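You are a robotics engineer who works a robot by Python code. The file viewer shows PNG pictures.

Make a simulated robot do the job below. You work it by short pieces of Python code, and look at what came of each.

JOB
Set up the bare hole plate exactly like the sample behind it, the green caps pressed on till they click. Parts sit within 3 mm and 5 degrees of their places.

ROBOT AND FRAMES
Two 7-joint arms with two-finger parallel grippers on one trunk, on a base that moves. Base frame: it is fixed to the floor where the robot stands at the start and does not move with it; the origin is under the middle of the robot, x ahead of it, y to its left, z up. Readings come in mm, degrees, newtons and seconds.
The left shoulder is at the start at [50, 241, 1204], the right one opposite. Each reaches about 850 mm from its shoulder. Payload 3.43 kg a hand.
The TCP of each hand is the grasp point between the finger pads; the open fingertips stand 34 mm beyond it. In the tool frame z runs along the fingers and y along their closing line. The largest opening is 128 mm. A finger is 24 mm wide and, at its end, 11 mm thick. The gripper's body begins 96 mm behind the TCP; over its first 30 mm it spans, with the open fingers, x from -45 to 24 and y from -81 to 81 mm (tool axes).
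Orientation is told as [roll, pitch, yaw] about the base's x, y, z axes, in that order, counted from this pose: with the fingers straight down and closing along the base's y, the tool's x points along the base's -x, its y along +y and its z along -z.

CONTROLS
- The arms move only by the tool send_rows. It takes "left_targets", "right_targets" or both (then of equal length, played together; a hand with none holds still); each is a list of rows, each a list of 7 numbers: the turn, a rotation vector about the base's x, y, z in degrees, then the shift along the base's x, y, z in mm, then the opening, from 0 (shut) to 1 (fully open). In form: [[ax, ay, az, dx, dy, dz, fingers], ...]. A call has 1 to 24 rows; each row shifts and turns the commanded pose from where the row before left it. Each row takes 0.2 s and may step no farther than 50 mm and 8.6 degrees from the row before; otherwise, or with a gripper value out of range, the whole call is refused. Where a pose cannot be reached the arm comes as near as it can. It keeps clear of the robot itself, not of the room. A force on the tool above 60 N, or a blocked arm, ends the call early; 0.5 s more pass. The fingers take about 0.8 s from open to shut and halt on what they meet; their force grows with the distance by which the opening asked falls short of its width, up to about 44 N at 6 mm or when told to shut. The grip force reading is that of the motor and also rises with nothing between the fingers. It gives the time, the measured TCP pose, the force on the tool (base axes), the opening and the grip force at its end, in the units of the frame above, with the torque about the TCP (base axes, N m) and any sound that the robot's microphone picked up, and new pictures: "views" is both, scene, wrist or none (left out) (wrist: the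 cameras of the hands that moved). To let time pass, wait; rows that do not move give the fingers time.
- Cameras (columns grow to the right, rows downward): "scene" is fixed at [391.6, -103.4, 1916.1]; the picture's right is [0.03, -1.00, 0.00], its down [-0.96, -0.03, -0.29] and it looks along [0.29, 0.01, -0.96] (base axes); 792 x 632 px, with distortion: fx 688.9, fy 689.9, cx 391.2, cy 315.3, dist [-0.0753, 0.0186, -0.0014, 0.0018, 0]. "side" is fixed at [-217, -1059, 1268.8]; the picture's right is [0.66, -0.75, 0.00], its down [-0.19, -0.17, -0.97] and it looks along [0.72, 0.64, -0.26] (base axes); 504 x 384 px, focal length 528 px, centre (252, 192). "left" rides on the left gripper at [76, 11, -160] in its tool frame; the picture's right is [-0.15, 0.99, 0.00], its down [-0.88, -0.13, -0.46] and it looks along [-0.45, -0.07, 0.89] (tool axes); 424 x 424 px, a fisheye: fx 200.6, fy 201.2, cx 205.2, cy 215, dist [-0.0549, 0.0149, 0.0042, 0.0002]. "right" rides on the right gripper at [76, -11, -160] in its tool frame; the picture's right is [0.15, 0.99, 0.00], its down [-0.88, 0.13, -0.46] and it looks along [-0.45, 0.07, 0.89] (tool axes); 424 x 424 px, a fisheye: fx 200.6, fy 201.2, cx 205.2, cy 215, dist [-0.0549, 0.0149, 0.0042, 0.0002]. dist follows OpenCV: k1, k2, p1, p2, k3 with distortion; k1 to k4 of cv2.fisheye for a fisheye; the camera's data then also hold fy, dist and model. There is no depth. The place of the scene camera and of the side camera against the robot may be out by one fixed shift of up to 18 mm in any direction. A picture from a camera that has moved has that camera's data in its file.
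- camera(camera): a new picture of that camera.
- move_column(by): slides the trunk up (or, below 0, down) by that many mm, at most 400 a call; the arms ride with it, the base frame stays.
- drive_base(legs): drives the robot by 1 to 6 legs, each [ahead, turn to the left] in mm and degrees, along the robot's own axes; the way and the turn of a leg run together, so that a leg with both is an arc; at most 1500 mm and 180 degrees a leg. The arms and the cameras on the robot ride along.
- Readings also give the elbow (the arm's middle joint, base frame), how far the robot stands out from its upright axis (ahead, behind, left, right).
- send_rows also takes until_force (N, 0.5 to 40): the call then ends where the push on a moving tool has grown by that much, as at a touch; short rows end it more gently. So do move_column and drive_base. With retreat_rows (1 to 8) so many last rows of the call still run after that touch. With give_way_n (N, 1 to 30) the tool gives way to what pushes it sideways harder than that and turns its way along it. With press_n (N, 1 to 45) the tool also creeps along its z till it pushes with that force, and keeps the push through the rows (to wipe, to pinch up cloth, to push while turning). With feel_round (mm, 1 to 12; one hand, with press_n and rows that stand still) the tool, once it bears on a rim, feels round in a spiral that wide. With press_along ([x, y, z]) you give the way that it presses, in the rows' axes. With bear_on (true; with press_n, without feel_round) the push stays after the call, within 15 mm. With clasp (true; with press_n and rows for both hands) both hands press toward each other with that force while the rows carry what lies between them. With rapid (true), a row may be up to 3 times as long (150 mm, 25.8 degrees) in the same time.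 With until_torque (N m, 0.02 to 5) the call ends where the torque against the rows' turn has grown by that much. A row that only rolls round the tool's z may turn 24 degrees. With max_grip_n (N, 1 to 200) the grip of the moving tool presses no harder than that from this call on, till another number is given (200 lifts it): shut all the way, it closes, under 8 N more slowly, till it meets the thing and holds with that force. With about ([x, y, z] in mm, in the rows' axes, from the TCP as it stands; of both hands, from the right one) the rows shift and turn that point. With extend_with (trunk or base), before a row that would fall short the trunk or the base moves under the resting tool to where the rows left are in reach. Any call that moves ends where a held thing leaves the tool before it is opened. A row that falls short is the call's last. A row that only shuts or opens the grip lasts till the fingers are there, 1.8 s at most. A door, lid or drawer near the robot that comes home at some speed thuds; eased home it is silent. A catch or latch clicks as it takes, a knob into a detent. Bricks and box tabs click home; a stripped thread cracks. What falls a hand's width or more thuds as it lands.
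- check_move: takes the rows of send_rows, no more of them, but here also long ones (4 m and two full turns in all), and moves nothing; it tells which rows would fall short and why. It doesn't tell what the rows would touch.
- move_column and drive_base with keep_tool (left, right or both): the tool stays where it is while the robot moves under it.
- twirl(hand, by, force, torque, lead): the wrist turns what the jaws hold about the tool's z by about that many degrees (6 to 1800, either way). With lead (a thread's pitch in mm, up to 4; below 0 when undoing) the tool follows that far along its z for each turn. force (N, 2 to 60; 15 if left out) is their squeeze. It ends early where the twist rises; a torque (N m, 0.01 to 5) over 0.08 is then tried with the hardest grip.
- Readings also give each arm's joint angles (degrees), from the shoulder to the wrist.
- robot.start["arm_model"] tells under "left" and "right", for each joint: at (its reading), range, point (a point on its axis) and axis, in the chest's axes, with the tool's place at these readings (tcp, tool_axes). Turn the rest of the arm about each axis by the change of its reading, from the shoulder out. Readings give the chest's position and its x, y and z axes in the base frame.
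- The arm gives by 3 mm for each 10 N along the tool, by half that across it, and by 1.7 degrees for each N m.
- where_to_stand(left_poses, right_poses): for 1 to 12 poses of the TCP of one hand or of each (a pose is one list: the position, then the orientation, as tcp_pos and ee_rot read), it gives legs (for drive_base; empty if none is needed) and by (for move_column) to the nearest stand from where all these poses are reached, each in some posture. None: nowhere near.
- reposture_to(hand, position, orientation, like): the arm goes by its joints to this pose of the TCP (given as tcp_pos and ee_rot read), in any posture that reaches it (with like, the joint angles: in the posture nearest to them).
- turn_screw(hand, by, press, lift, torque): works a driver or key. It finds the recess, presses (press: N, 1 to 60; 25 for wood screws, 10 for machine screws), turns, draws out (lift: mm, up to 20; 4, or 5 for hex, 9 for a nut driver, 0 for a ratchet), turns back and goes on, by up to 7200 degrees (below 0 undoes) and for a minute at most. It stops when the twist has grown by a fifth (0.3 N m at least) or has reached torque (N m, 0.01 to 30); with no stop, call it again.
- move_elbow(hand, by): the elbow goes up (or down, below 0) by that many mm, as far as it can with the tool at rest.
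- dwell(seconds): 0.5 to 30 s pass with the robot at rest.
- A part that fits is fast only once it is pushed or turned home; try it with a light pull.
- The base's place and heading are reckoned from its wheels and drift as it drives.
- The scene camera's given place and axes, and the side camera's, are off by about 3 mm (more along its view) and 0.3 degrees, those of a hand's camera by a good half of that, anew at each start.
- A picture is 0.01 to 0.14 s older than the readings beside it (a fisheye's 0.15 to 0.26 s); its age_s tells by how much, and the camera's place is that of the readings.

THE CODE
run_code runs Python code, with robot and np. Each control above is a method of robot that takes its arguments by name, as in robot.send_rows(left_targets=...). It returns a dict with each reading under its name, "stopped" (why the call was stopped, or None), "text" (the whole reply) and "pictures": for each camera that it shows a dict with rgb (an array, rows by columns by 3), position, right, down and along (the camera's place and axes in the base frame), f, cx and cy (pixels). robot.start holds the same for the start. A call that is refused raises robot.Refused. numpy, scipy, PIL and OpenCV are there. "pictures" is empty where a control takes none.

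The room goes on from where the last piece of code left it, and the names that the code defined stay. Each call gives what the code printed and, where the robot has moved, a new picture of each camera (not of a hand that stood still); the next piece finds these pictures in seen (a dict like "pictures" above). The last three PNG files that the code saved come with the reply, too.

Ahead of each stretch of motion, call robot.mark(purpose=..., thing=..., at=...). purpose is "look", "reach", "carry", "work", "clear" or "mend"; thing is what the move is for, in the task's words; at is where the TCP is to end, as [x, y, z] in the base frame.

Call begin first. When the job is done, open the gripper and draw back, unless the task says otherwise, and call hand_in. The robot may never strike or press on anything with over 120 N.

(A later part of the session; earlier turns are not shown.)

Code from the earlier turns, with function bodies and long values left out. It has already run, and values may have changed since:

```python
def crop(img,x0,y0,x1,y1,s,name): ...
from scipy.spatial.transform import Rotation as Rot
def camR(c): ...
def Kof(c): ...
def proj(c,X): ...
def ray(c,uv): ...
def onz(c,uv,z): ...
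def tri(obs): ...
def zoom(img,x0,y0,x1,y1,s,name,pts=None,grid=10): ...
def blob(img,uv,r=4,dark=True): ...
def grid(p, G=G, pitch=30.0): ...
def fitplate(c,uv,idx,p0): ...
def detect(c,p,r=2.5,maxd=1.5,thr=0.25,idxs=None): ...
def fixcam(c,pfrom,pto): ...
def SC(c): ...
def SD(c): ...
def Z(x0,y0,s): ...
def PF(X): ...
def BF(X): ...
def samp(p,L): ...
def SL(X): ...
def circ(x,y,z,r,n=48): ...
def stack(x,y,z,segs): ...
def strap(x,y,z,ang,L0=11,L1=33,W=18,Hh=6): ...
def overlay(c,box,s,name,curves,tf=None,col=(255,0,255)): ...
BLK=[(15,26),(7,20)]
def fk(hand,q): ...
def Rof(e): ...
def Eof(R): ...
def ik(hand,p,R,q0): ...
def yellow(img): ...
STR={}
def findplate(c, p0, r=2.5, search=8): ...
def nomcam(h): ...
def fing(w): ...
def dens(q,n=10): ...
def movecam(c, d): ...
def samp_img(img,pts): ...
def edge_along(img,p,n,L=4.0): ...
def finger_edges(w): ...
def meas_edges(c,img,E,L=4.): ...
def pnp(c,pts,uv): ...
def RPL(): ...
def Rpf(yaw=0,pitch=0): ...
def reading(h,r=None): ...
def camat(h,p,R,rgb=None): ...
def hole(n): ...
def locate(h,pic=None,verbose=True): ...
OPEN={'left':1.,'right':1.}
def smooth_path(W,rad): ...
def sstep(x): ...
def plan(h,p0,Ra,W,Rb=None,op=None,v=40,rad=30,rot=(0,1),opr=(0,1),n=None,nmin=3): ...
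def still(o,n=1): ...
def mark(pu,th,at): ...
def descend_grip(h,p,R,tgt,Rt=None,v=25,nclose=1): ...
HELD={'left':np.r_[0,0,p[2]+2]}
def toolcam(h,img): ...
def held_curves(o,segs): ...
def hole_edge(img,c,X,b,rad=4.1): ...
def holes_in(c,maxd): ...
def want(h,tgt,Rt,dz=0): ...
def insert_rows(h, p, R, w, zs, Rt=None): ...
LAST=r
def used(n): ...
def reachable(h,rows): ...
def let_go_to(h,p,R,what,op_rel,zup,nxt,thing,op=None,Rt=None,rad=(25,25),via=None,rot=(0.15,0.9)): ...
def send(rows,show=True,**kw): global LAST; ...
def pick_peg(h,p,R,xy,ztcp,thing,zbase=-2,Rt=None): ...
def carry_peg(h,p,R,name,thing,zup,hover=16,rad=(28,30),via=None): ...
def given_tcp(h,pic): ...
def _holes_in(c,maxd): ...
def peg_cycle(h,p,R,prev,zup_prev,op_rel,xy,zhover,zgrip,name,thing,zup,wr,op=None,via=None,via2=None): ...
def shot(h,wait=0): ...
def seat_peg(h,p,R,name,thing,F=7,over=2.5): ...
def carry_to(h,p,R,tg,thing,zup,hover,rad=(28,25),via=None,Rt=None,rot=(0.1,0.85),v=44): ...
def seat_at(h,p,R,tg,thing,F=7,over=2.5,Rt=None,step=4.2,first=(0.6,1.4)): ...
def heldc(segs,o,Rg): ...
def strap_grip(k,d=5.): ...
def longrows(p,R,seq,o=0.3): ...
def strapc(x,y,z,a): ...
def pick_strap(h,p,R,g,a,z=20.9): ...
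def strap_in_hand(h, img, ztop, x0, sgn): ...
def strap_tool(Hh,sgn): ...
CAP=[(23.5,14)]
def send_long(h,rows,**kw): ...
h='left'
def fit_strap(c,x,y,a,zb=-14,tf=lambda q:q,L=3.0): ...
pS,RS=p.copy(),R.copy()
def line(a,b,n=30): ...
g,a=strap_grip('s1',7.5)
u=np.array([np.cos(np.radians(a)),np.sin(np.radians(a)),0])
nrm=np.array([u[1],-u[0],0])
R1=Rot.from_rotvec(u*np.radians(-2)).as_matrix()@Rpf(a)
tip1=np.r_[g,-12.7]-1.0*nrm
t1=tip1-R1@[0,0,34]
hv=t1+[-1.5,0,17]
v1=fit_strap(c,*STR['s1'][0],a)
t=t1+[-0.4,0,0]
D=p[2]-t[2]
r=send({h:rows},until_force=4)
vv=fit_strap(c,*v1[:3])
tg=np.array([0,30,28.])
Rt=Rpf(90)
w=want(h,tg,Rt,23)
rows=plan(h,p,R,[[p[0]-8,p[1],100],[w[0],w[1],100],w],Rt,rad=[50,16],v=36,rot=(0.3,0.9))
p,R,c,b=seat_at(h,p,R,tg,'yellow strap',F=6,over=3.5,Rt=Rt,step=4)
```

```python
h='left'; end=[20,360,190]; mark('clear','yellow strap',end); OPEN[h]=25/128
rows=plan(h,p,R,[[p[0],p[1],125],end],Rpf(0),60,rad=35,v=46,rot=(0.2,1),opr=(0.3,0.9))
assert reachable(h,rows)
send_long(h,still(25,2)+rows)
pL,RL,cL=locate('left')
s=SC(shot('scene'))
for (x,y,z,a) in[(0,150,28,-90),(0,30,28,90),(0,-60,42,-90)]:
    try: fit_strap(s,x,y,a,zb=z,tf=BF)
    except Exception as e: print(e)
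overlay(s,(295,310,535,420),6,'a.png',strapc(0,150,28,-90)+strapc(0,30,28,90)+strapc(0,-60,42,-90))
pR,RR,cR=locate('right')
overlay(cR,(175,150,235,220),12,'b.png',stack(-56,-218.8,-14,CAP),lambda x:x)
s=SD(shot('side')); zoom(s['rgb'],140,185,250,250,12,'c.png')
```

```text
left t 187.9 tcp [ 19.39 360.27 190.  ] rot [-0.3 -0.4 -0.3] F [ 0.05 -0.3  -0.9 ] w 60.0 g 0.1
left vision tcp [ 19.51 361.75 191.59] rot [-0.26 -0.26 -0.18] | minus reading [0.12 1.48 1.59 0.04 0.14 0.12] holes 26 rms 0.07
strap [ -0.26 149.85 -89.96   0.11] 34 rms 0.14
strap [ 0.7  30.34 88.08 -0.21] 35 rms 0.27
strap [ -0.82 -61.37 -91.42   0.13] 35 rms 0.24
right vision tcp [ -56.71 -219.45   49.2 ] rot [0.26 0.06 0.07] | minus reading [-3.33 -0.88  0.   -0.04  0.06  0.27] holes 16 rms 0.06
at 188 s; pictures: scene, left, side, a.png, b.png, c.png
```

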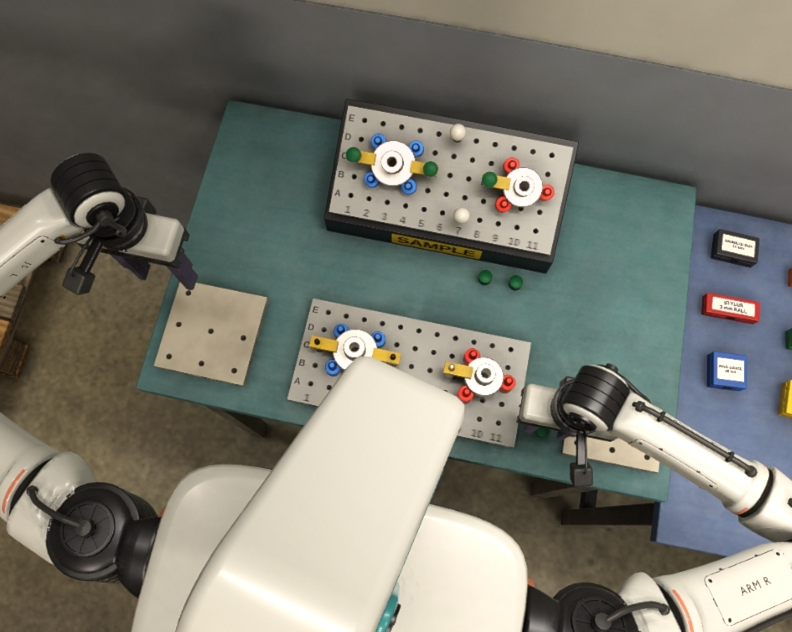

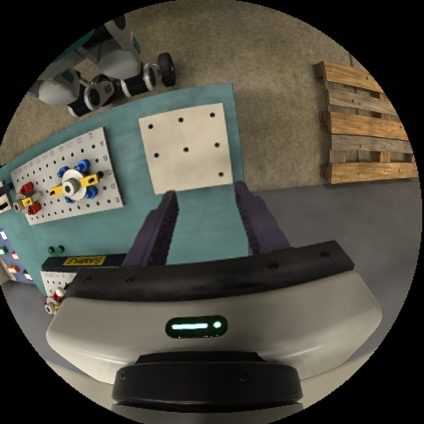

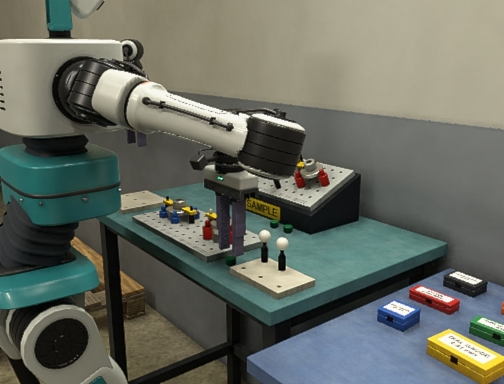

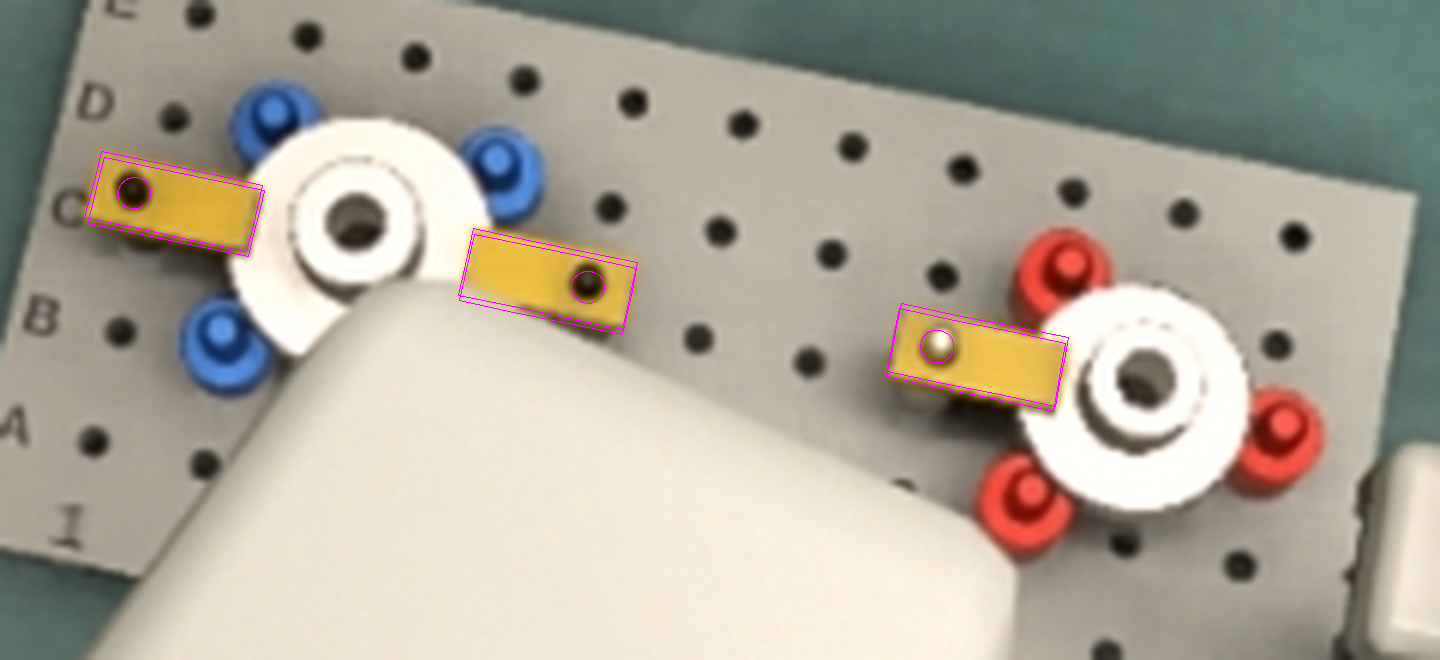

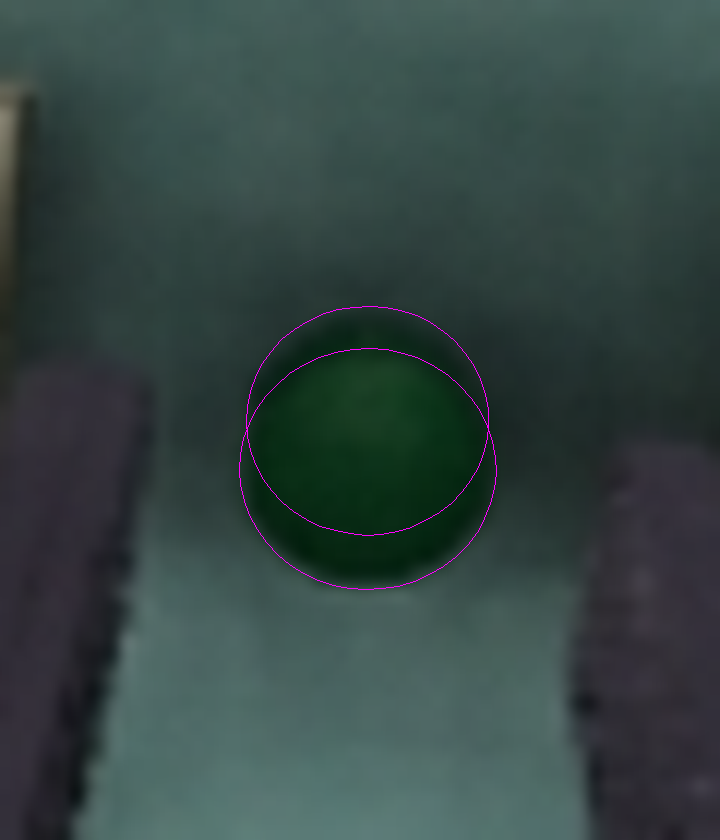

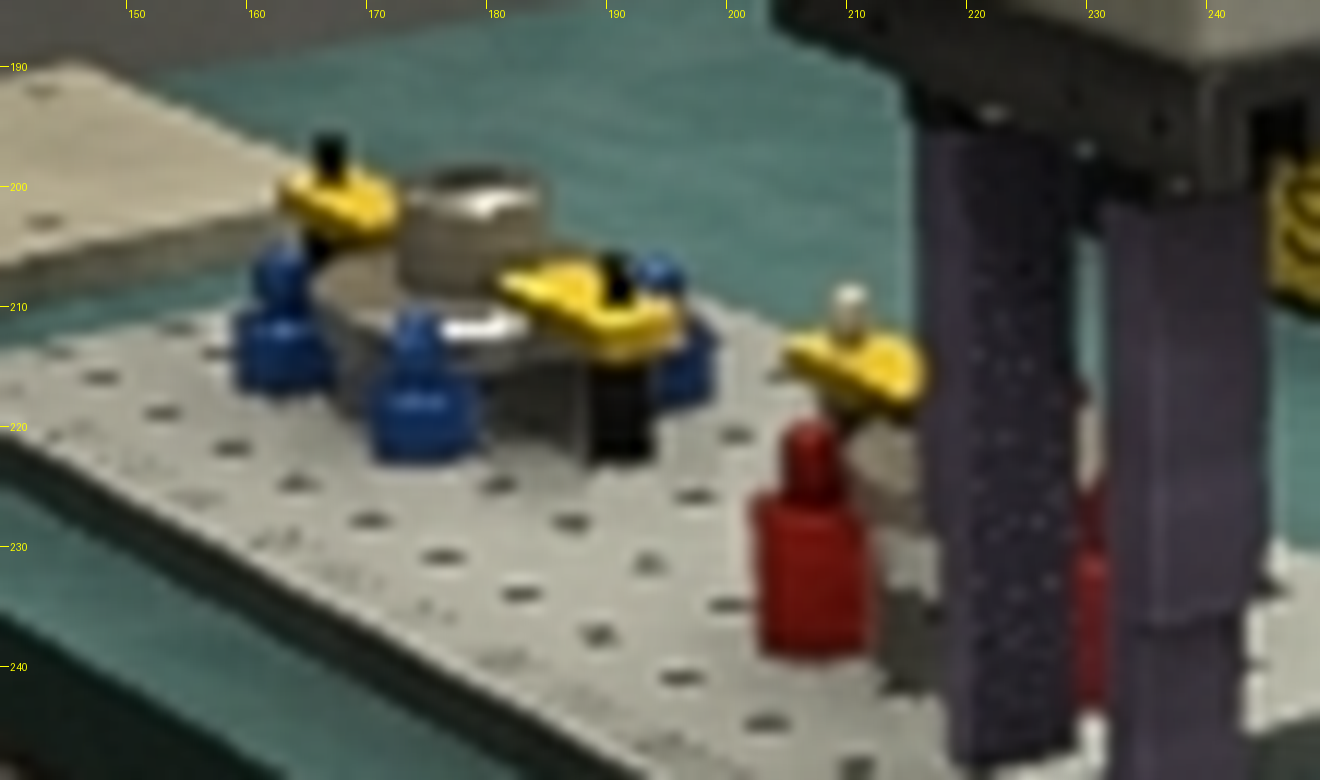

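```python
h='right'
p,R,c=pick_peg(h,pR,RR,(-56,-218.8),22.8,'green cap',zbase=-14)
assert 18<LAST['right_gripper_width']<26
HELD[h][1]=0.15; c1=c
p,R,c=carry_to(h,p,R,np.array([0,-60,50.]),'green cap',116,14.5,rad=(30,14),Rt=Rpf(90),rot=(0.15,0.9),v=40,via=None)
CAP=[(22.5,14)]
overlay(toolcam(h,c1['rgb']),(175,160,235,225),12,'a.png',held_curves(HELD[h],CAP),lambda x:x)
pin=[(q-p)@R for q in stack(0,-60,48,[(7,12)])]
overlay(toolcam(h,c['rgb']),(175,150,235,225),12,'b.png',held_curves(HELD[h],CAP)+pin,lambda x:x)
s=SD(shot('side')); o=p+R@HELD[h]; overlay(s,(190,185,240,235),14,'c.png',stack(*o,CAP))
```

```text
right t 189.6 tcp [ -53.38 -218.57   23.4 ] rot [ 0.2  0.1 -0.2] F [-0.04 -0.31  0.9 ] w 21.7 g 43.5
right vision tcp [ -55.8  -218.71   22.91] rot [0.24 0.15 0.02] | minus reading [-2.42 -0.15 -0.49  0.04  0.05  0.22] holes 16 rms 0.04
part in tool [ 0.11 -0.24 36.91]
right t 194.5 tcp [  2.1 -60.2 101.5] rot [-0.4 -0.2 89.7] F [ 0.12 -0.08 -0.5 ] w 21.6 g 43.4
right vision tcp [  1.53 -61.9  101.9 ] rot [-0.21 -0.09 89.86] | minus reading [-0.57 -1.7   0.4  -0.11  0.19  0.16] holes 14 rms 0.06
base of part [ 1.51 -1.95 14.98]
at 195 s; pictures: scene, right, side, a.png, b.png, c.png
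```

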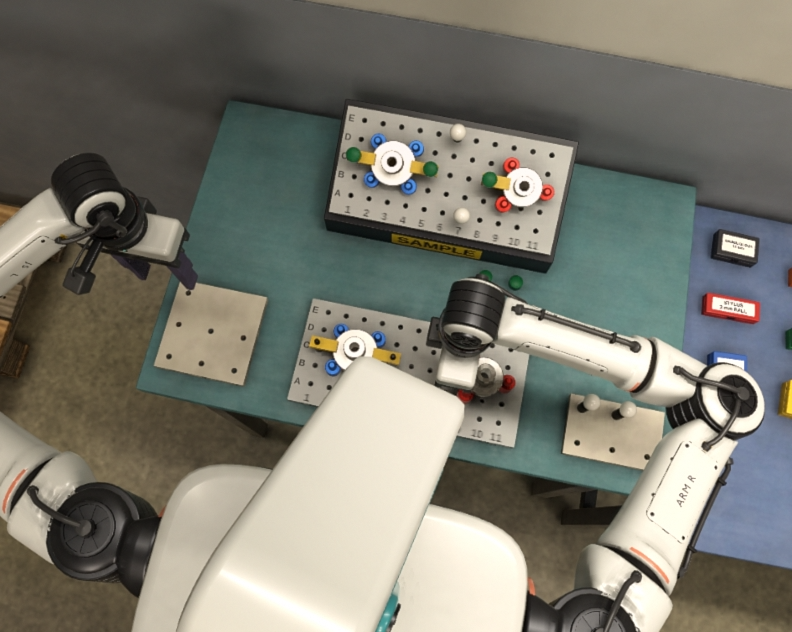

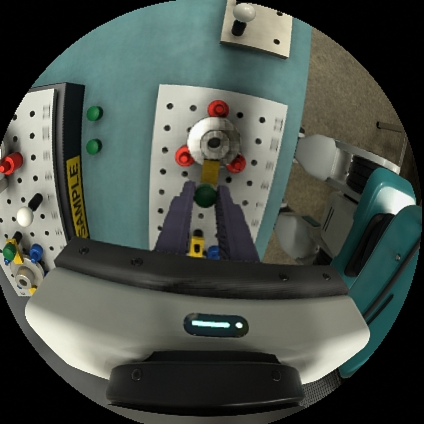

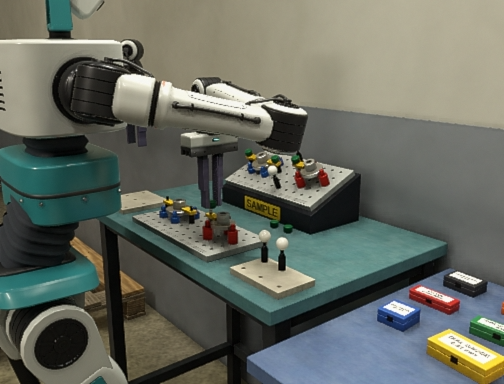

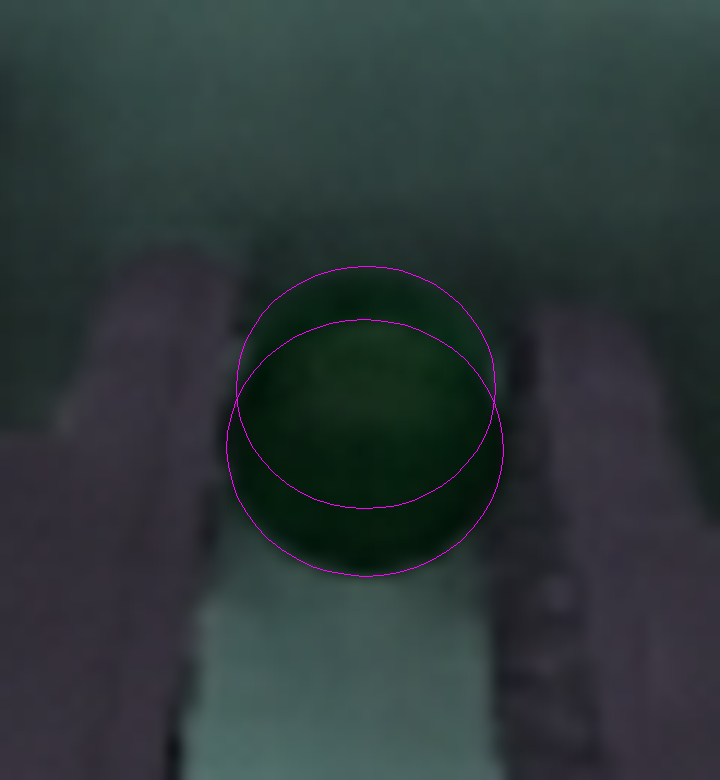

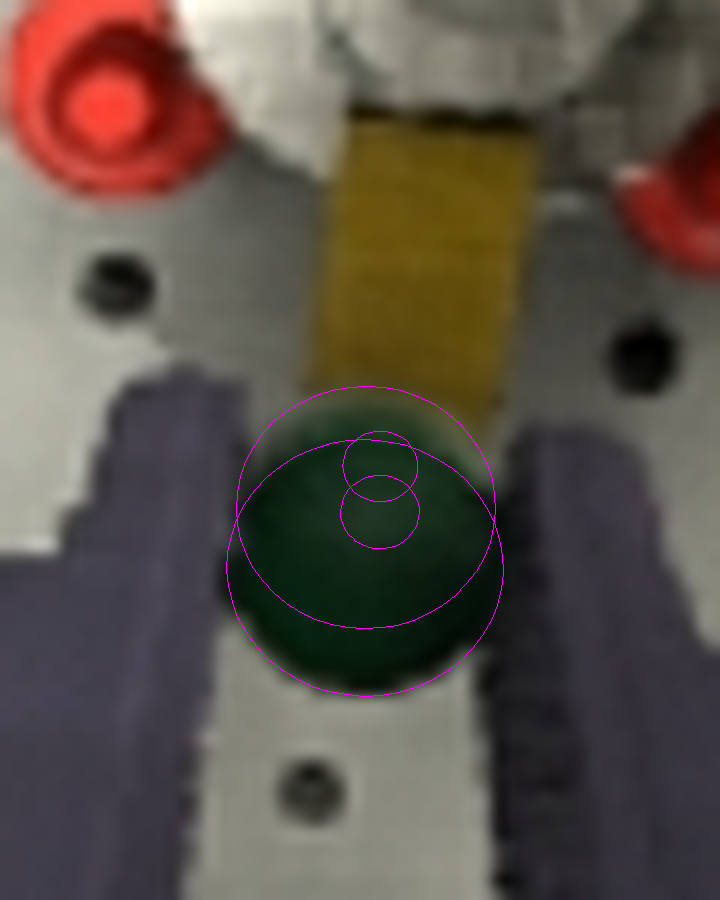

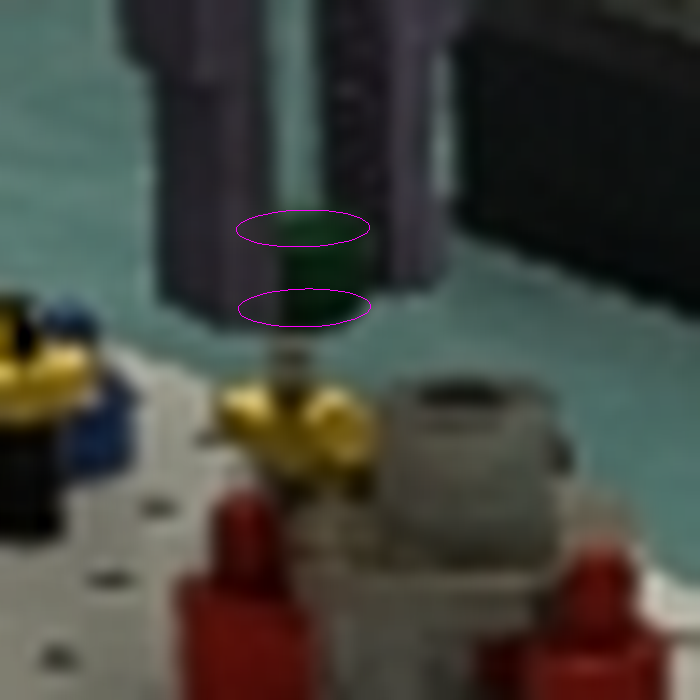

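```python
p,R,c,b=seat_at(h,p,R,[-0.2,-60.1,49],'green cap',F=7,over=2,Rt=Rpf(90),step=3,first=(0.5,1.0))
print(LAST['text'][:300])
s=SD(shot('side')); o=p+R@HELD[h]; overlay(s,(190,185,240,235),14,'c.png',stack(*o,CAP))
overlay(toolcam(h,c['rgb']),(175,150,235,225),12,'b.png',held_curves(HELD[h],CAP),lambda x:x)
```

```text
right t 196.8 tcp [  0.48 -57.44  87.7 ] rot [-0.4 -0.2 89.7] F [-0.8   0.47  0.3 ] w 21.6 g 44.4
    {'stopped': "stopped in row 9 (right hand): the force on the tool changed by as much as was asked; the commanded pose now lies on the row's line, as far along as the tool got", 'heard': 'snap', 'stopped in row 9 (right hand)': "the force on the tool changed by as much as was asked; the commanded pose now lies on the row's line, as far along as the tool got"}
right vision tcp [ -0.57 -59.92  87.62] rot [-0.22 -0.11 89.85] | minus reading [-1.04 -2.48 -0.08 -0.09  0.18  0.15] holes 13 rms 0.09
SEATED? base of part [ -0.58 -59.96  50.7 ]
time_s: 196.8
left_tcp_pos: [719.3, 222.2, 1024.5]
left_ee_rot: [-0.2, -0.4, -10.5]
left_contact_force: [-0.2, 1.0, 0.0]
left_moment: [0.01, 0.01, 0.01]
left_gripper_width: 60.0
left_grip_force: 0.0
left_joint angles: [83.5, 72.7, -69.2, 116.8, -85.1, 103.6, -135.9]
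left_elbow: [531.7, 448.9, 1187.8
at 197 s; pictures: scene, right, side, c.png, b.png
```

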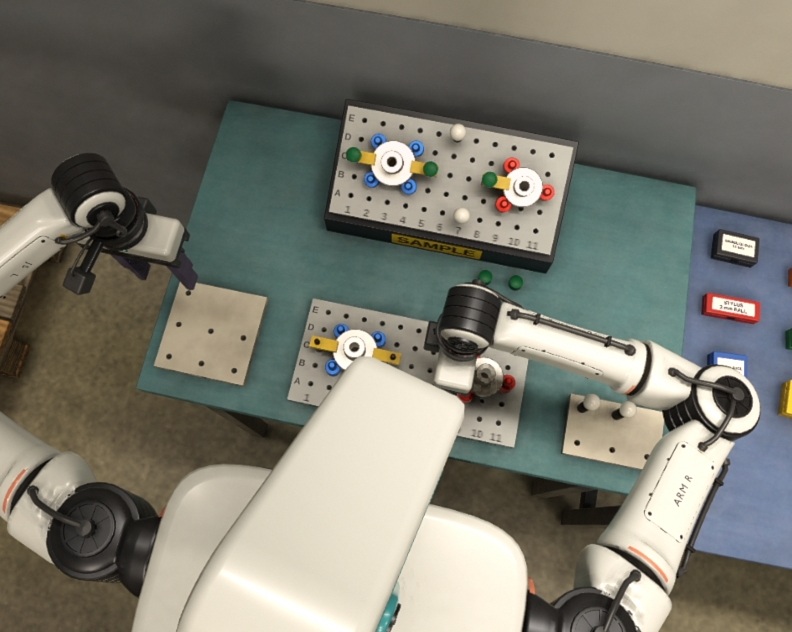

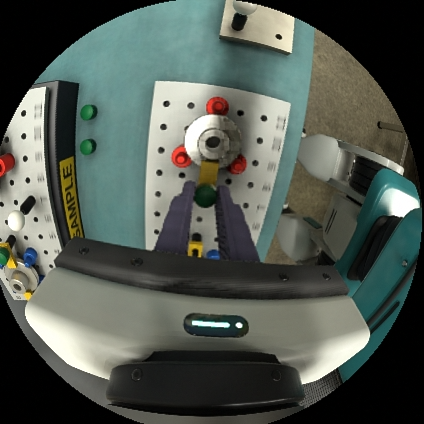

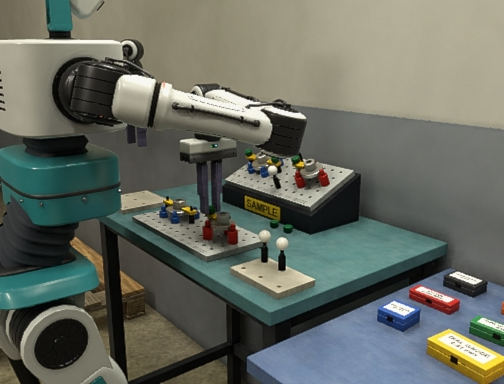

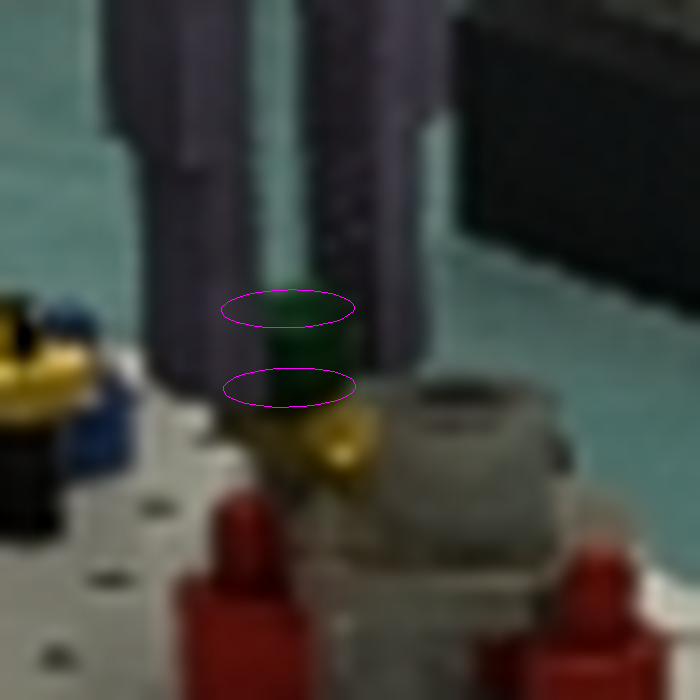

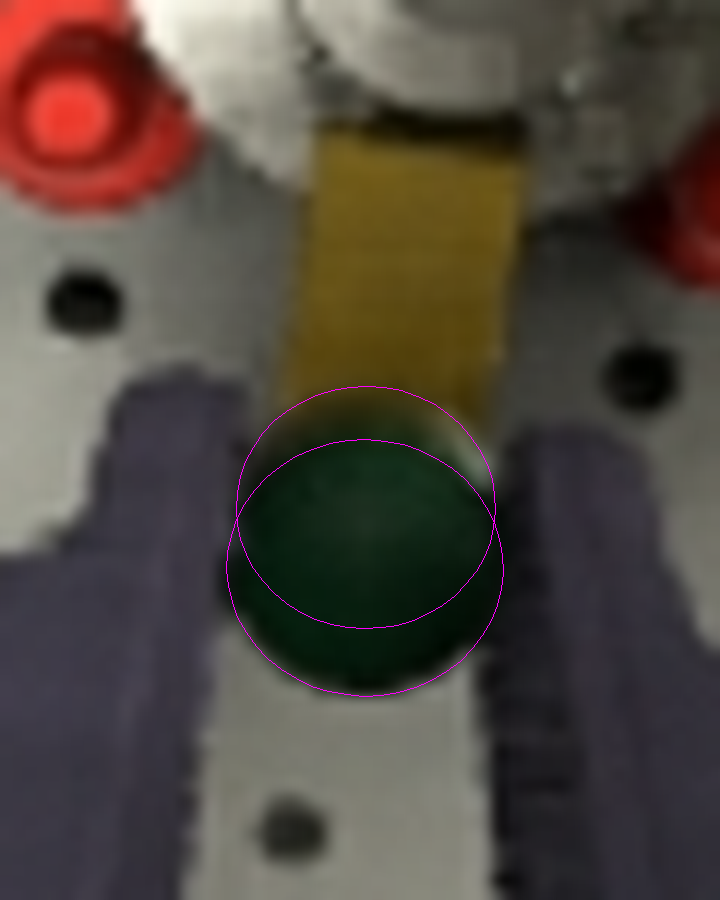

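```python
mark('work','green cap',p-[0,0,1])
r=send({h:[[0,0,0,0,0,-1.6,0]]*4+still(0,1)},until_force=15)
p,R,c=locate(h); print(p+R@HELD[h])
overlay(toolcam(h,c['rgb']),(175,150,235,225),12,'b.png',held_curves(HELD[h],CAP),lambda x:x)
```

```text
right t 198.0 tcp [  0.56 -57.32  87.7 ] rot [-0.4 -0.1 89.7] F [-1.13 -1.63 14.7 ] w 21.6 g 43.8
right vision tcp [ -0.61 -59.87  87.71] rot [-0.3  -0.1  89.84] | minus reading [-1.17 -2.54  0.01 -0.    0.1   0.14] holes 13 rms 0.09
[ -0.57 -59.91  50.8 ]
at 198 s; pictures: scene, side, b.png
```

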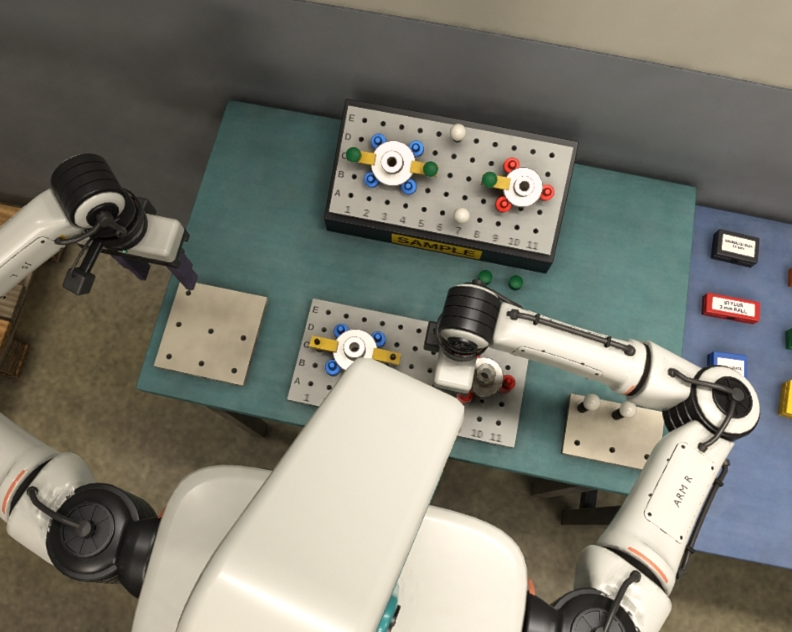

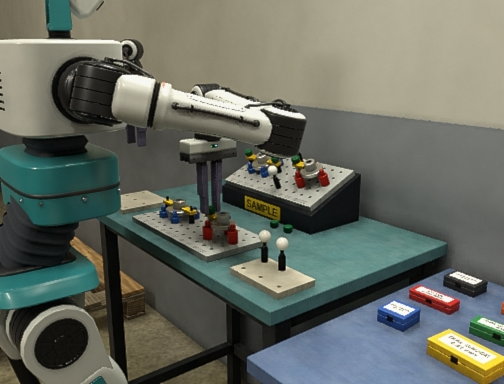

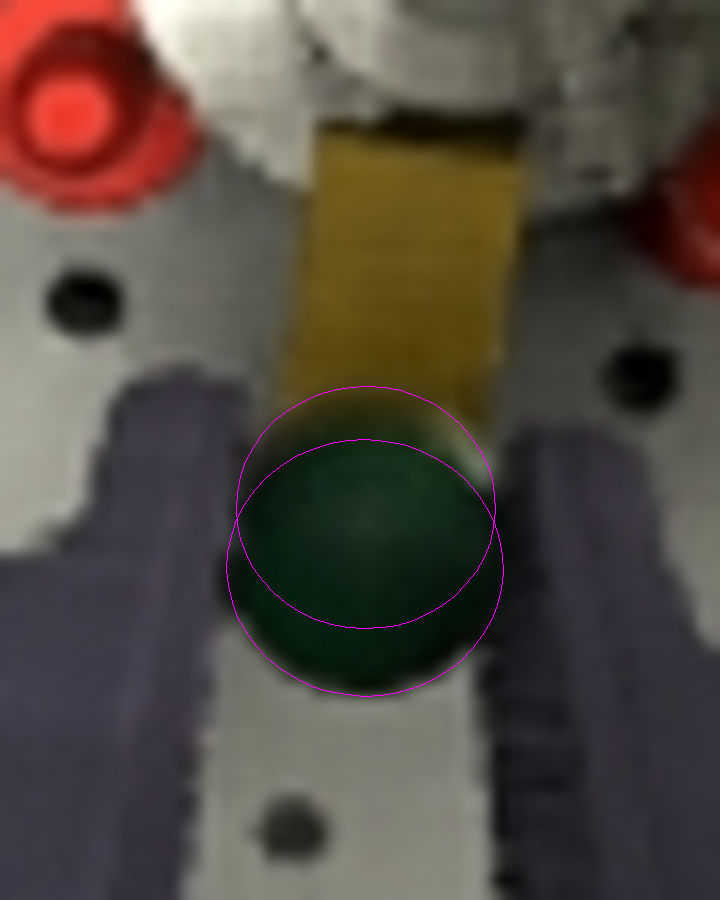

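```python
send({h:[[0,0,0,0,0,5.8,0]]},show=False)
p,R,c=let_go_to(h,p,R,'green cap',33,118,[174,-89.3,48],'green cap',op=35,Rt=Rpf(20),rad=(20,35),rot=(0.2,0.8))
overlay(c,(150,150,250,230),12,'b.png',stack(174,-89.3,-14,CAP)+stack(175.6,-140.4,-14,CAP),lambda x:x)
s=SD(shot('side')); overlay(s,(190,185,240,235),14,'c.png',stack(0,-60,50.7,CAP))
```

```text
right t 203.9 tcp [173.32 -87.42  47.1 ] rot [-0.1  0.2 19.9] F [ 0.   0.  -0.2] w 34.6 g 0.1
right vision tcp [172.64 -88.86  46.88] rot [ 0.01  0.28 20.01] | minus reading [-0.69 -1.44 -0.22  0.08  0.11  0.11] holes 24 rms 0.06
at 204 s; pictures: scene, right, side, b.png, c.png
```

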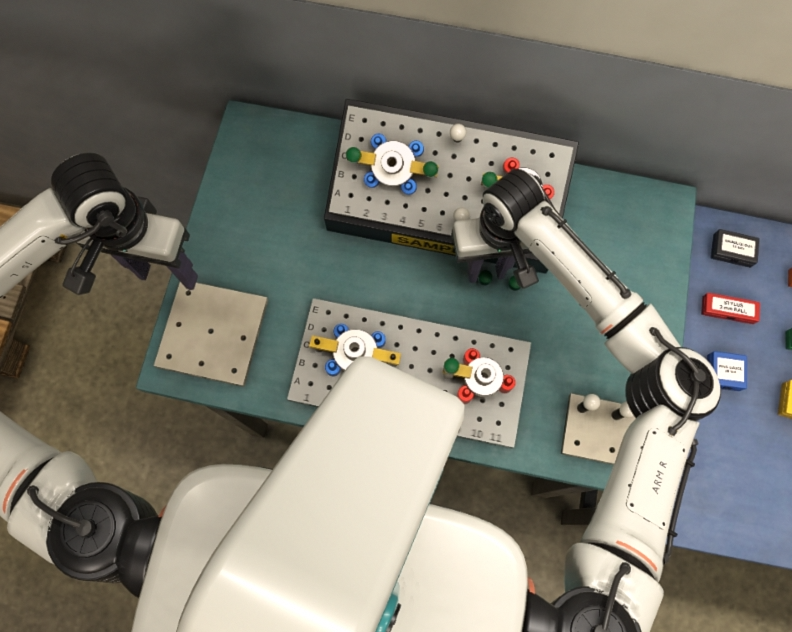

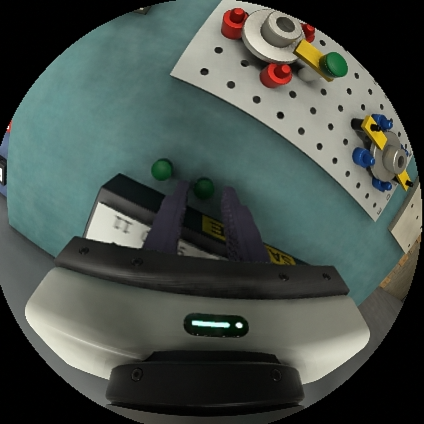

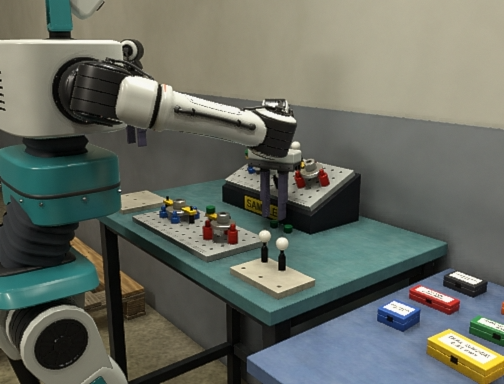

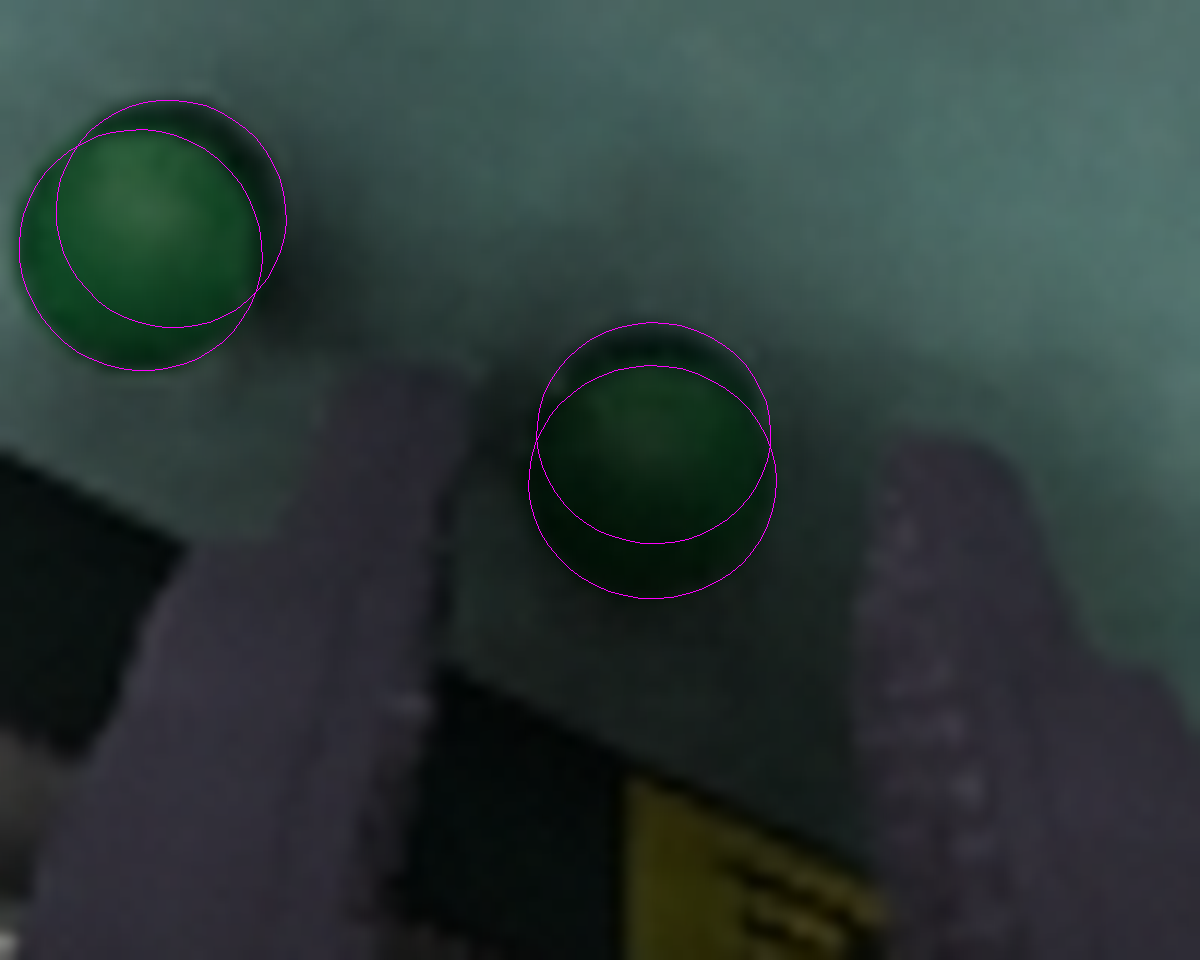

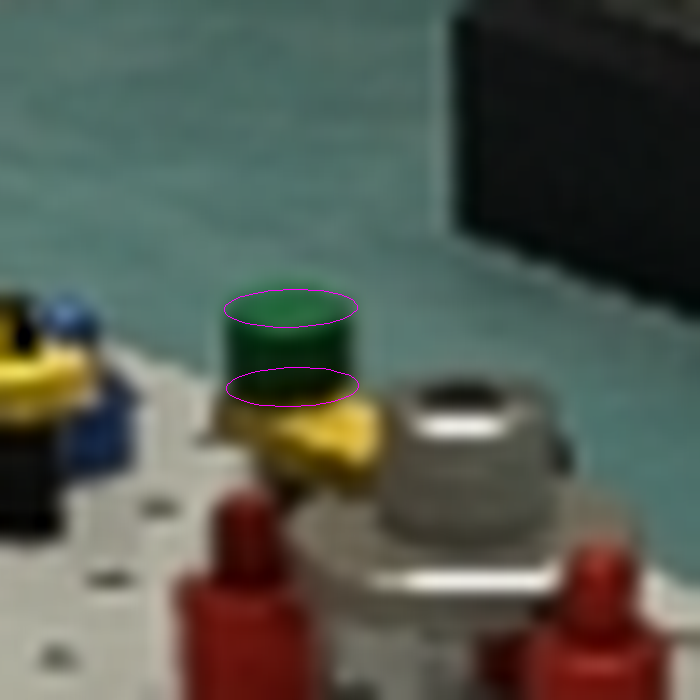

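```python
def cap_on(p,R,xy,tg,Rt):
    p,R,c=pick_peg(h,p,R,xy,22.8,'green cap',zbase=-14,Rt=Rt)
    assert 18<LAST['right_gripper_width']<26
    HELD[h][1]=0.15
    p,R,c=carry_to(h,p,R,np.array(tg),'green cap',102,14,rad=(40,14),Rt=Rt,v=42)
    overlay(toolcam(h,c['rgb']),(175,150,235,225),10,'a.png',held_curves(HELD[h],CAP),lambda x:x)
    return p,R,c
p,R,c=cap_on(p,R,(173.9,-89.3),[0,150,36.7],Rpf(20))
p,R,c,b=seat_at(h,p,R,[0,150,36.7],'green cap',F=14,over=6.5,Rt=Rpf(20),step=3,first=(0.5,1.0))
overlay(toolcam(h,c['rgb']),(175,150,235,225),10,'b.png',held_curves(HELD[h],CAP),lambda x:x)
```

```text
right t 205.5 tcp [176.24 -87.8   22.8 ] rot [-0.2 -0.2 20. ] F [ 0.23 -0.16 -0.7 ] w 21.7 g 44.4
right vision tcp [174.53 -89.81  23.58] rot [-0.09 -0.28 19.91] | minus reading [-1.71 -2.    0.78  0.13 -0.03 -0.09] holes 20 rms 0.06
part in tool [ 0.6   0.75 37.57]
right t 208.8 tcp [  1.93 151.59  87.3 ] rot [ 0.   0.  19.8] F [ 0.66 -0.29  0.2 ] w 21.7 g 44.0
right vision tcp [  1.   152.    87.43] rot [-0.    0.23 19.93] | minus reading [-0.92  0.41  0.13 -0.08  0.21  0.13] holes 22 rms 0.09
base of part [ 0.24  1.88 13.16]
right t 211.2 tcp [  0.19 149.95  74.2 ] rot [ 0.1 -0.2 19.9] F [-0.67 -0.22 10.2 ] w 21.7 g 44.0
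    {'heard': 'snap'}
right vision tcp [  0.36 149.58  73.74] rot [ 0.12 -0.03 19.99] | minus reading [ 0.17 -0.37 -0.46 -0.04  0.16  0.09] holes 21 rms 0.07
SEATED? base of part [ -0.26 149.6   36.17]
at 211 s; pictures: scene, right, side, a.png, b.png
```

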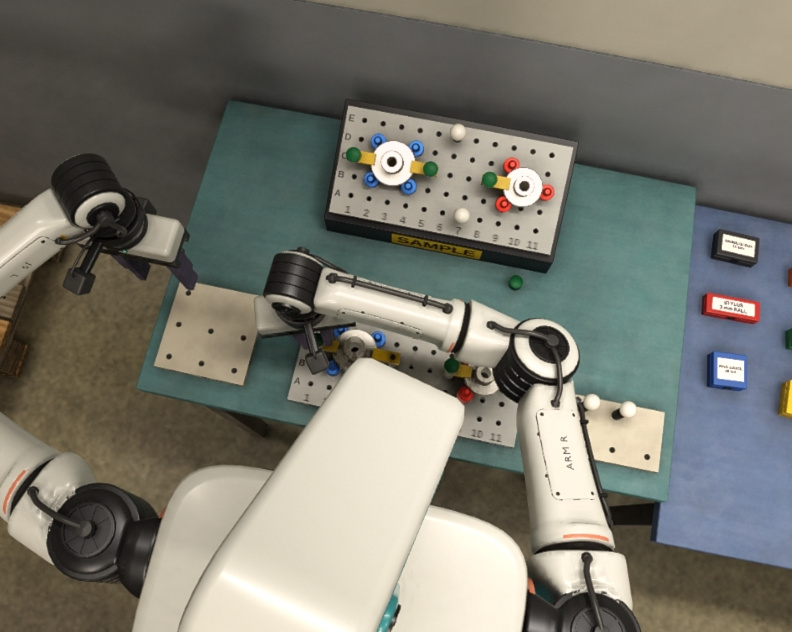

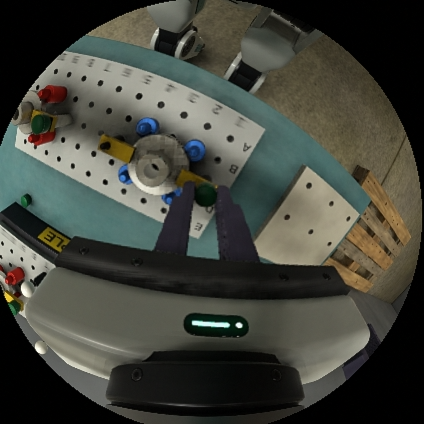

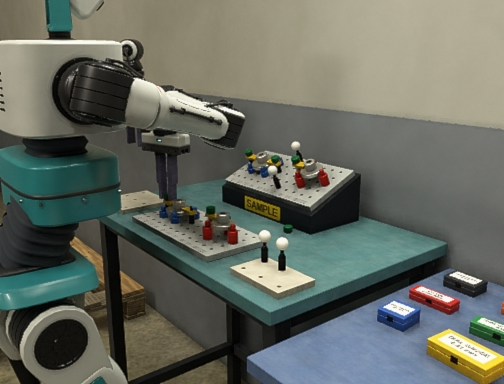

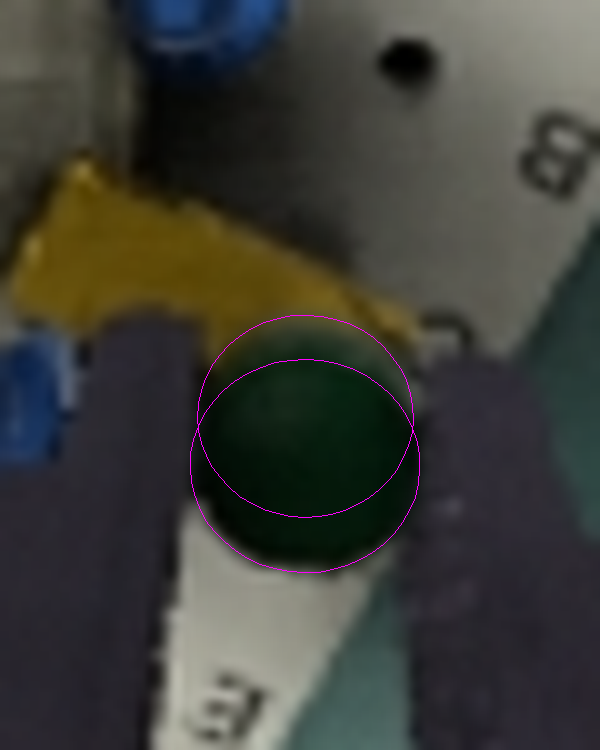

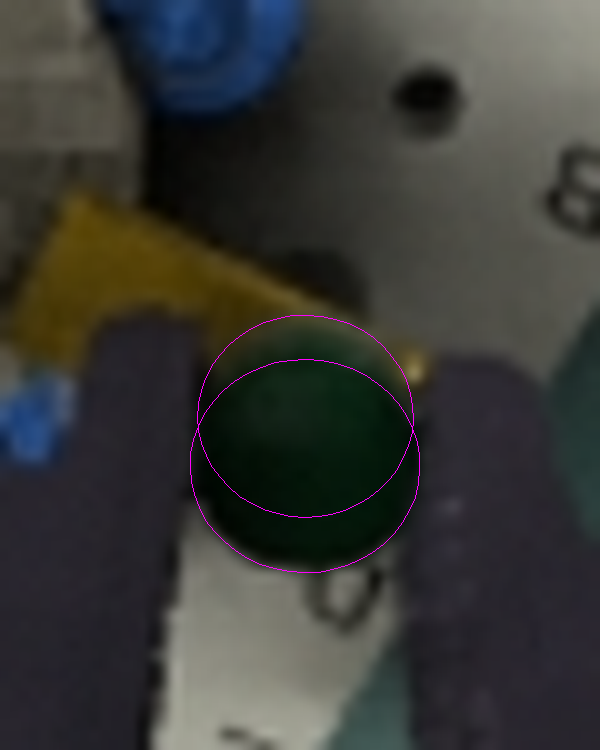

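```python
send({h:[[0,0,0,0,0,5.2,0]]},show=False)
p,R,c=let_go_to(h,p,R,'green cap',33,104,[175.6,-140.4,48],'green cap',op=35,Rt=Rpf(20),rad=(18,35))
overlay(c,(170,150,240,230),12,'b.png',stack(175.6,-140.4,-14,CAP),lambda x:x)
s=SC(shot('scene'))
overlay(s,(295,310,535,420),6,'a.png',strapc(0,150,28,-90)+strapc(0,30,28,90)+strapc(0,-60,42,-90))
```

```text
right t 216.1 tcp [ 176.27 -139.43   47.2 ] rot [ 0.1 -0.1 20.1] F [-0.63  0.09  0.8 ] w 34.6 g 0.1
right vision tcp [ 175.06 -141.35   48.99] rot [ 0.06 -0.03 20.11] | minus reading [-1.21 -1.92  1.79 -0.06  0.05  0.01] holes 20 rms 0.05
at 216 s; pictures: scene, right, side, b.png, a.png
```

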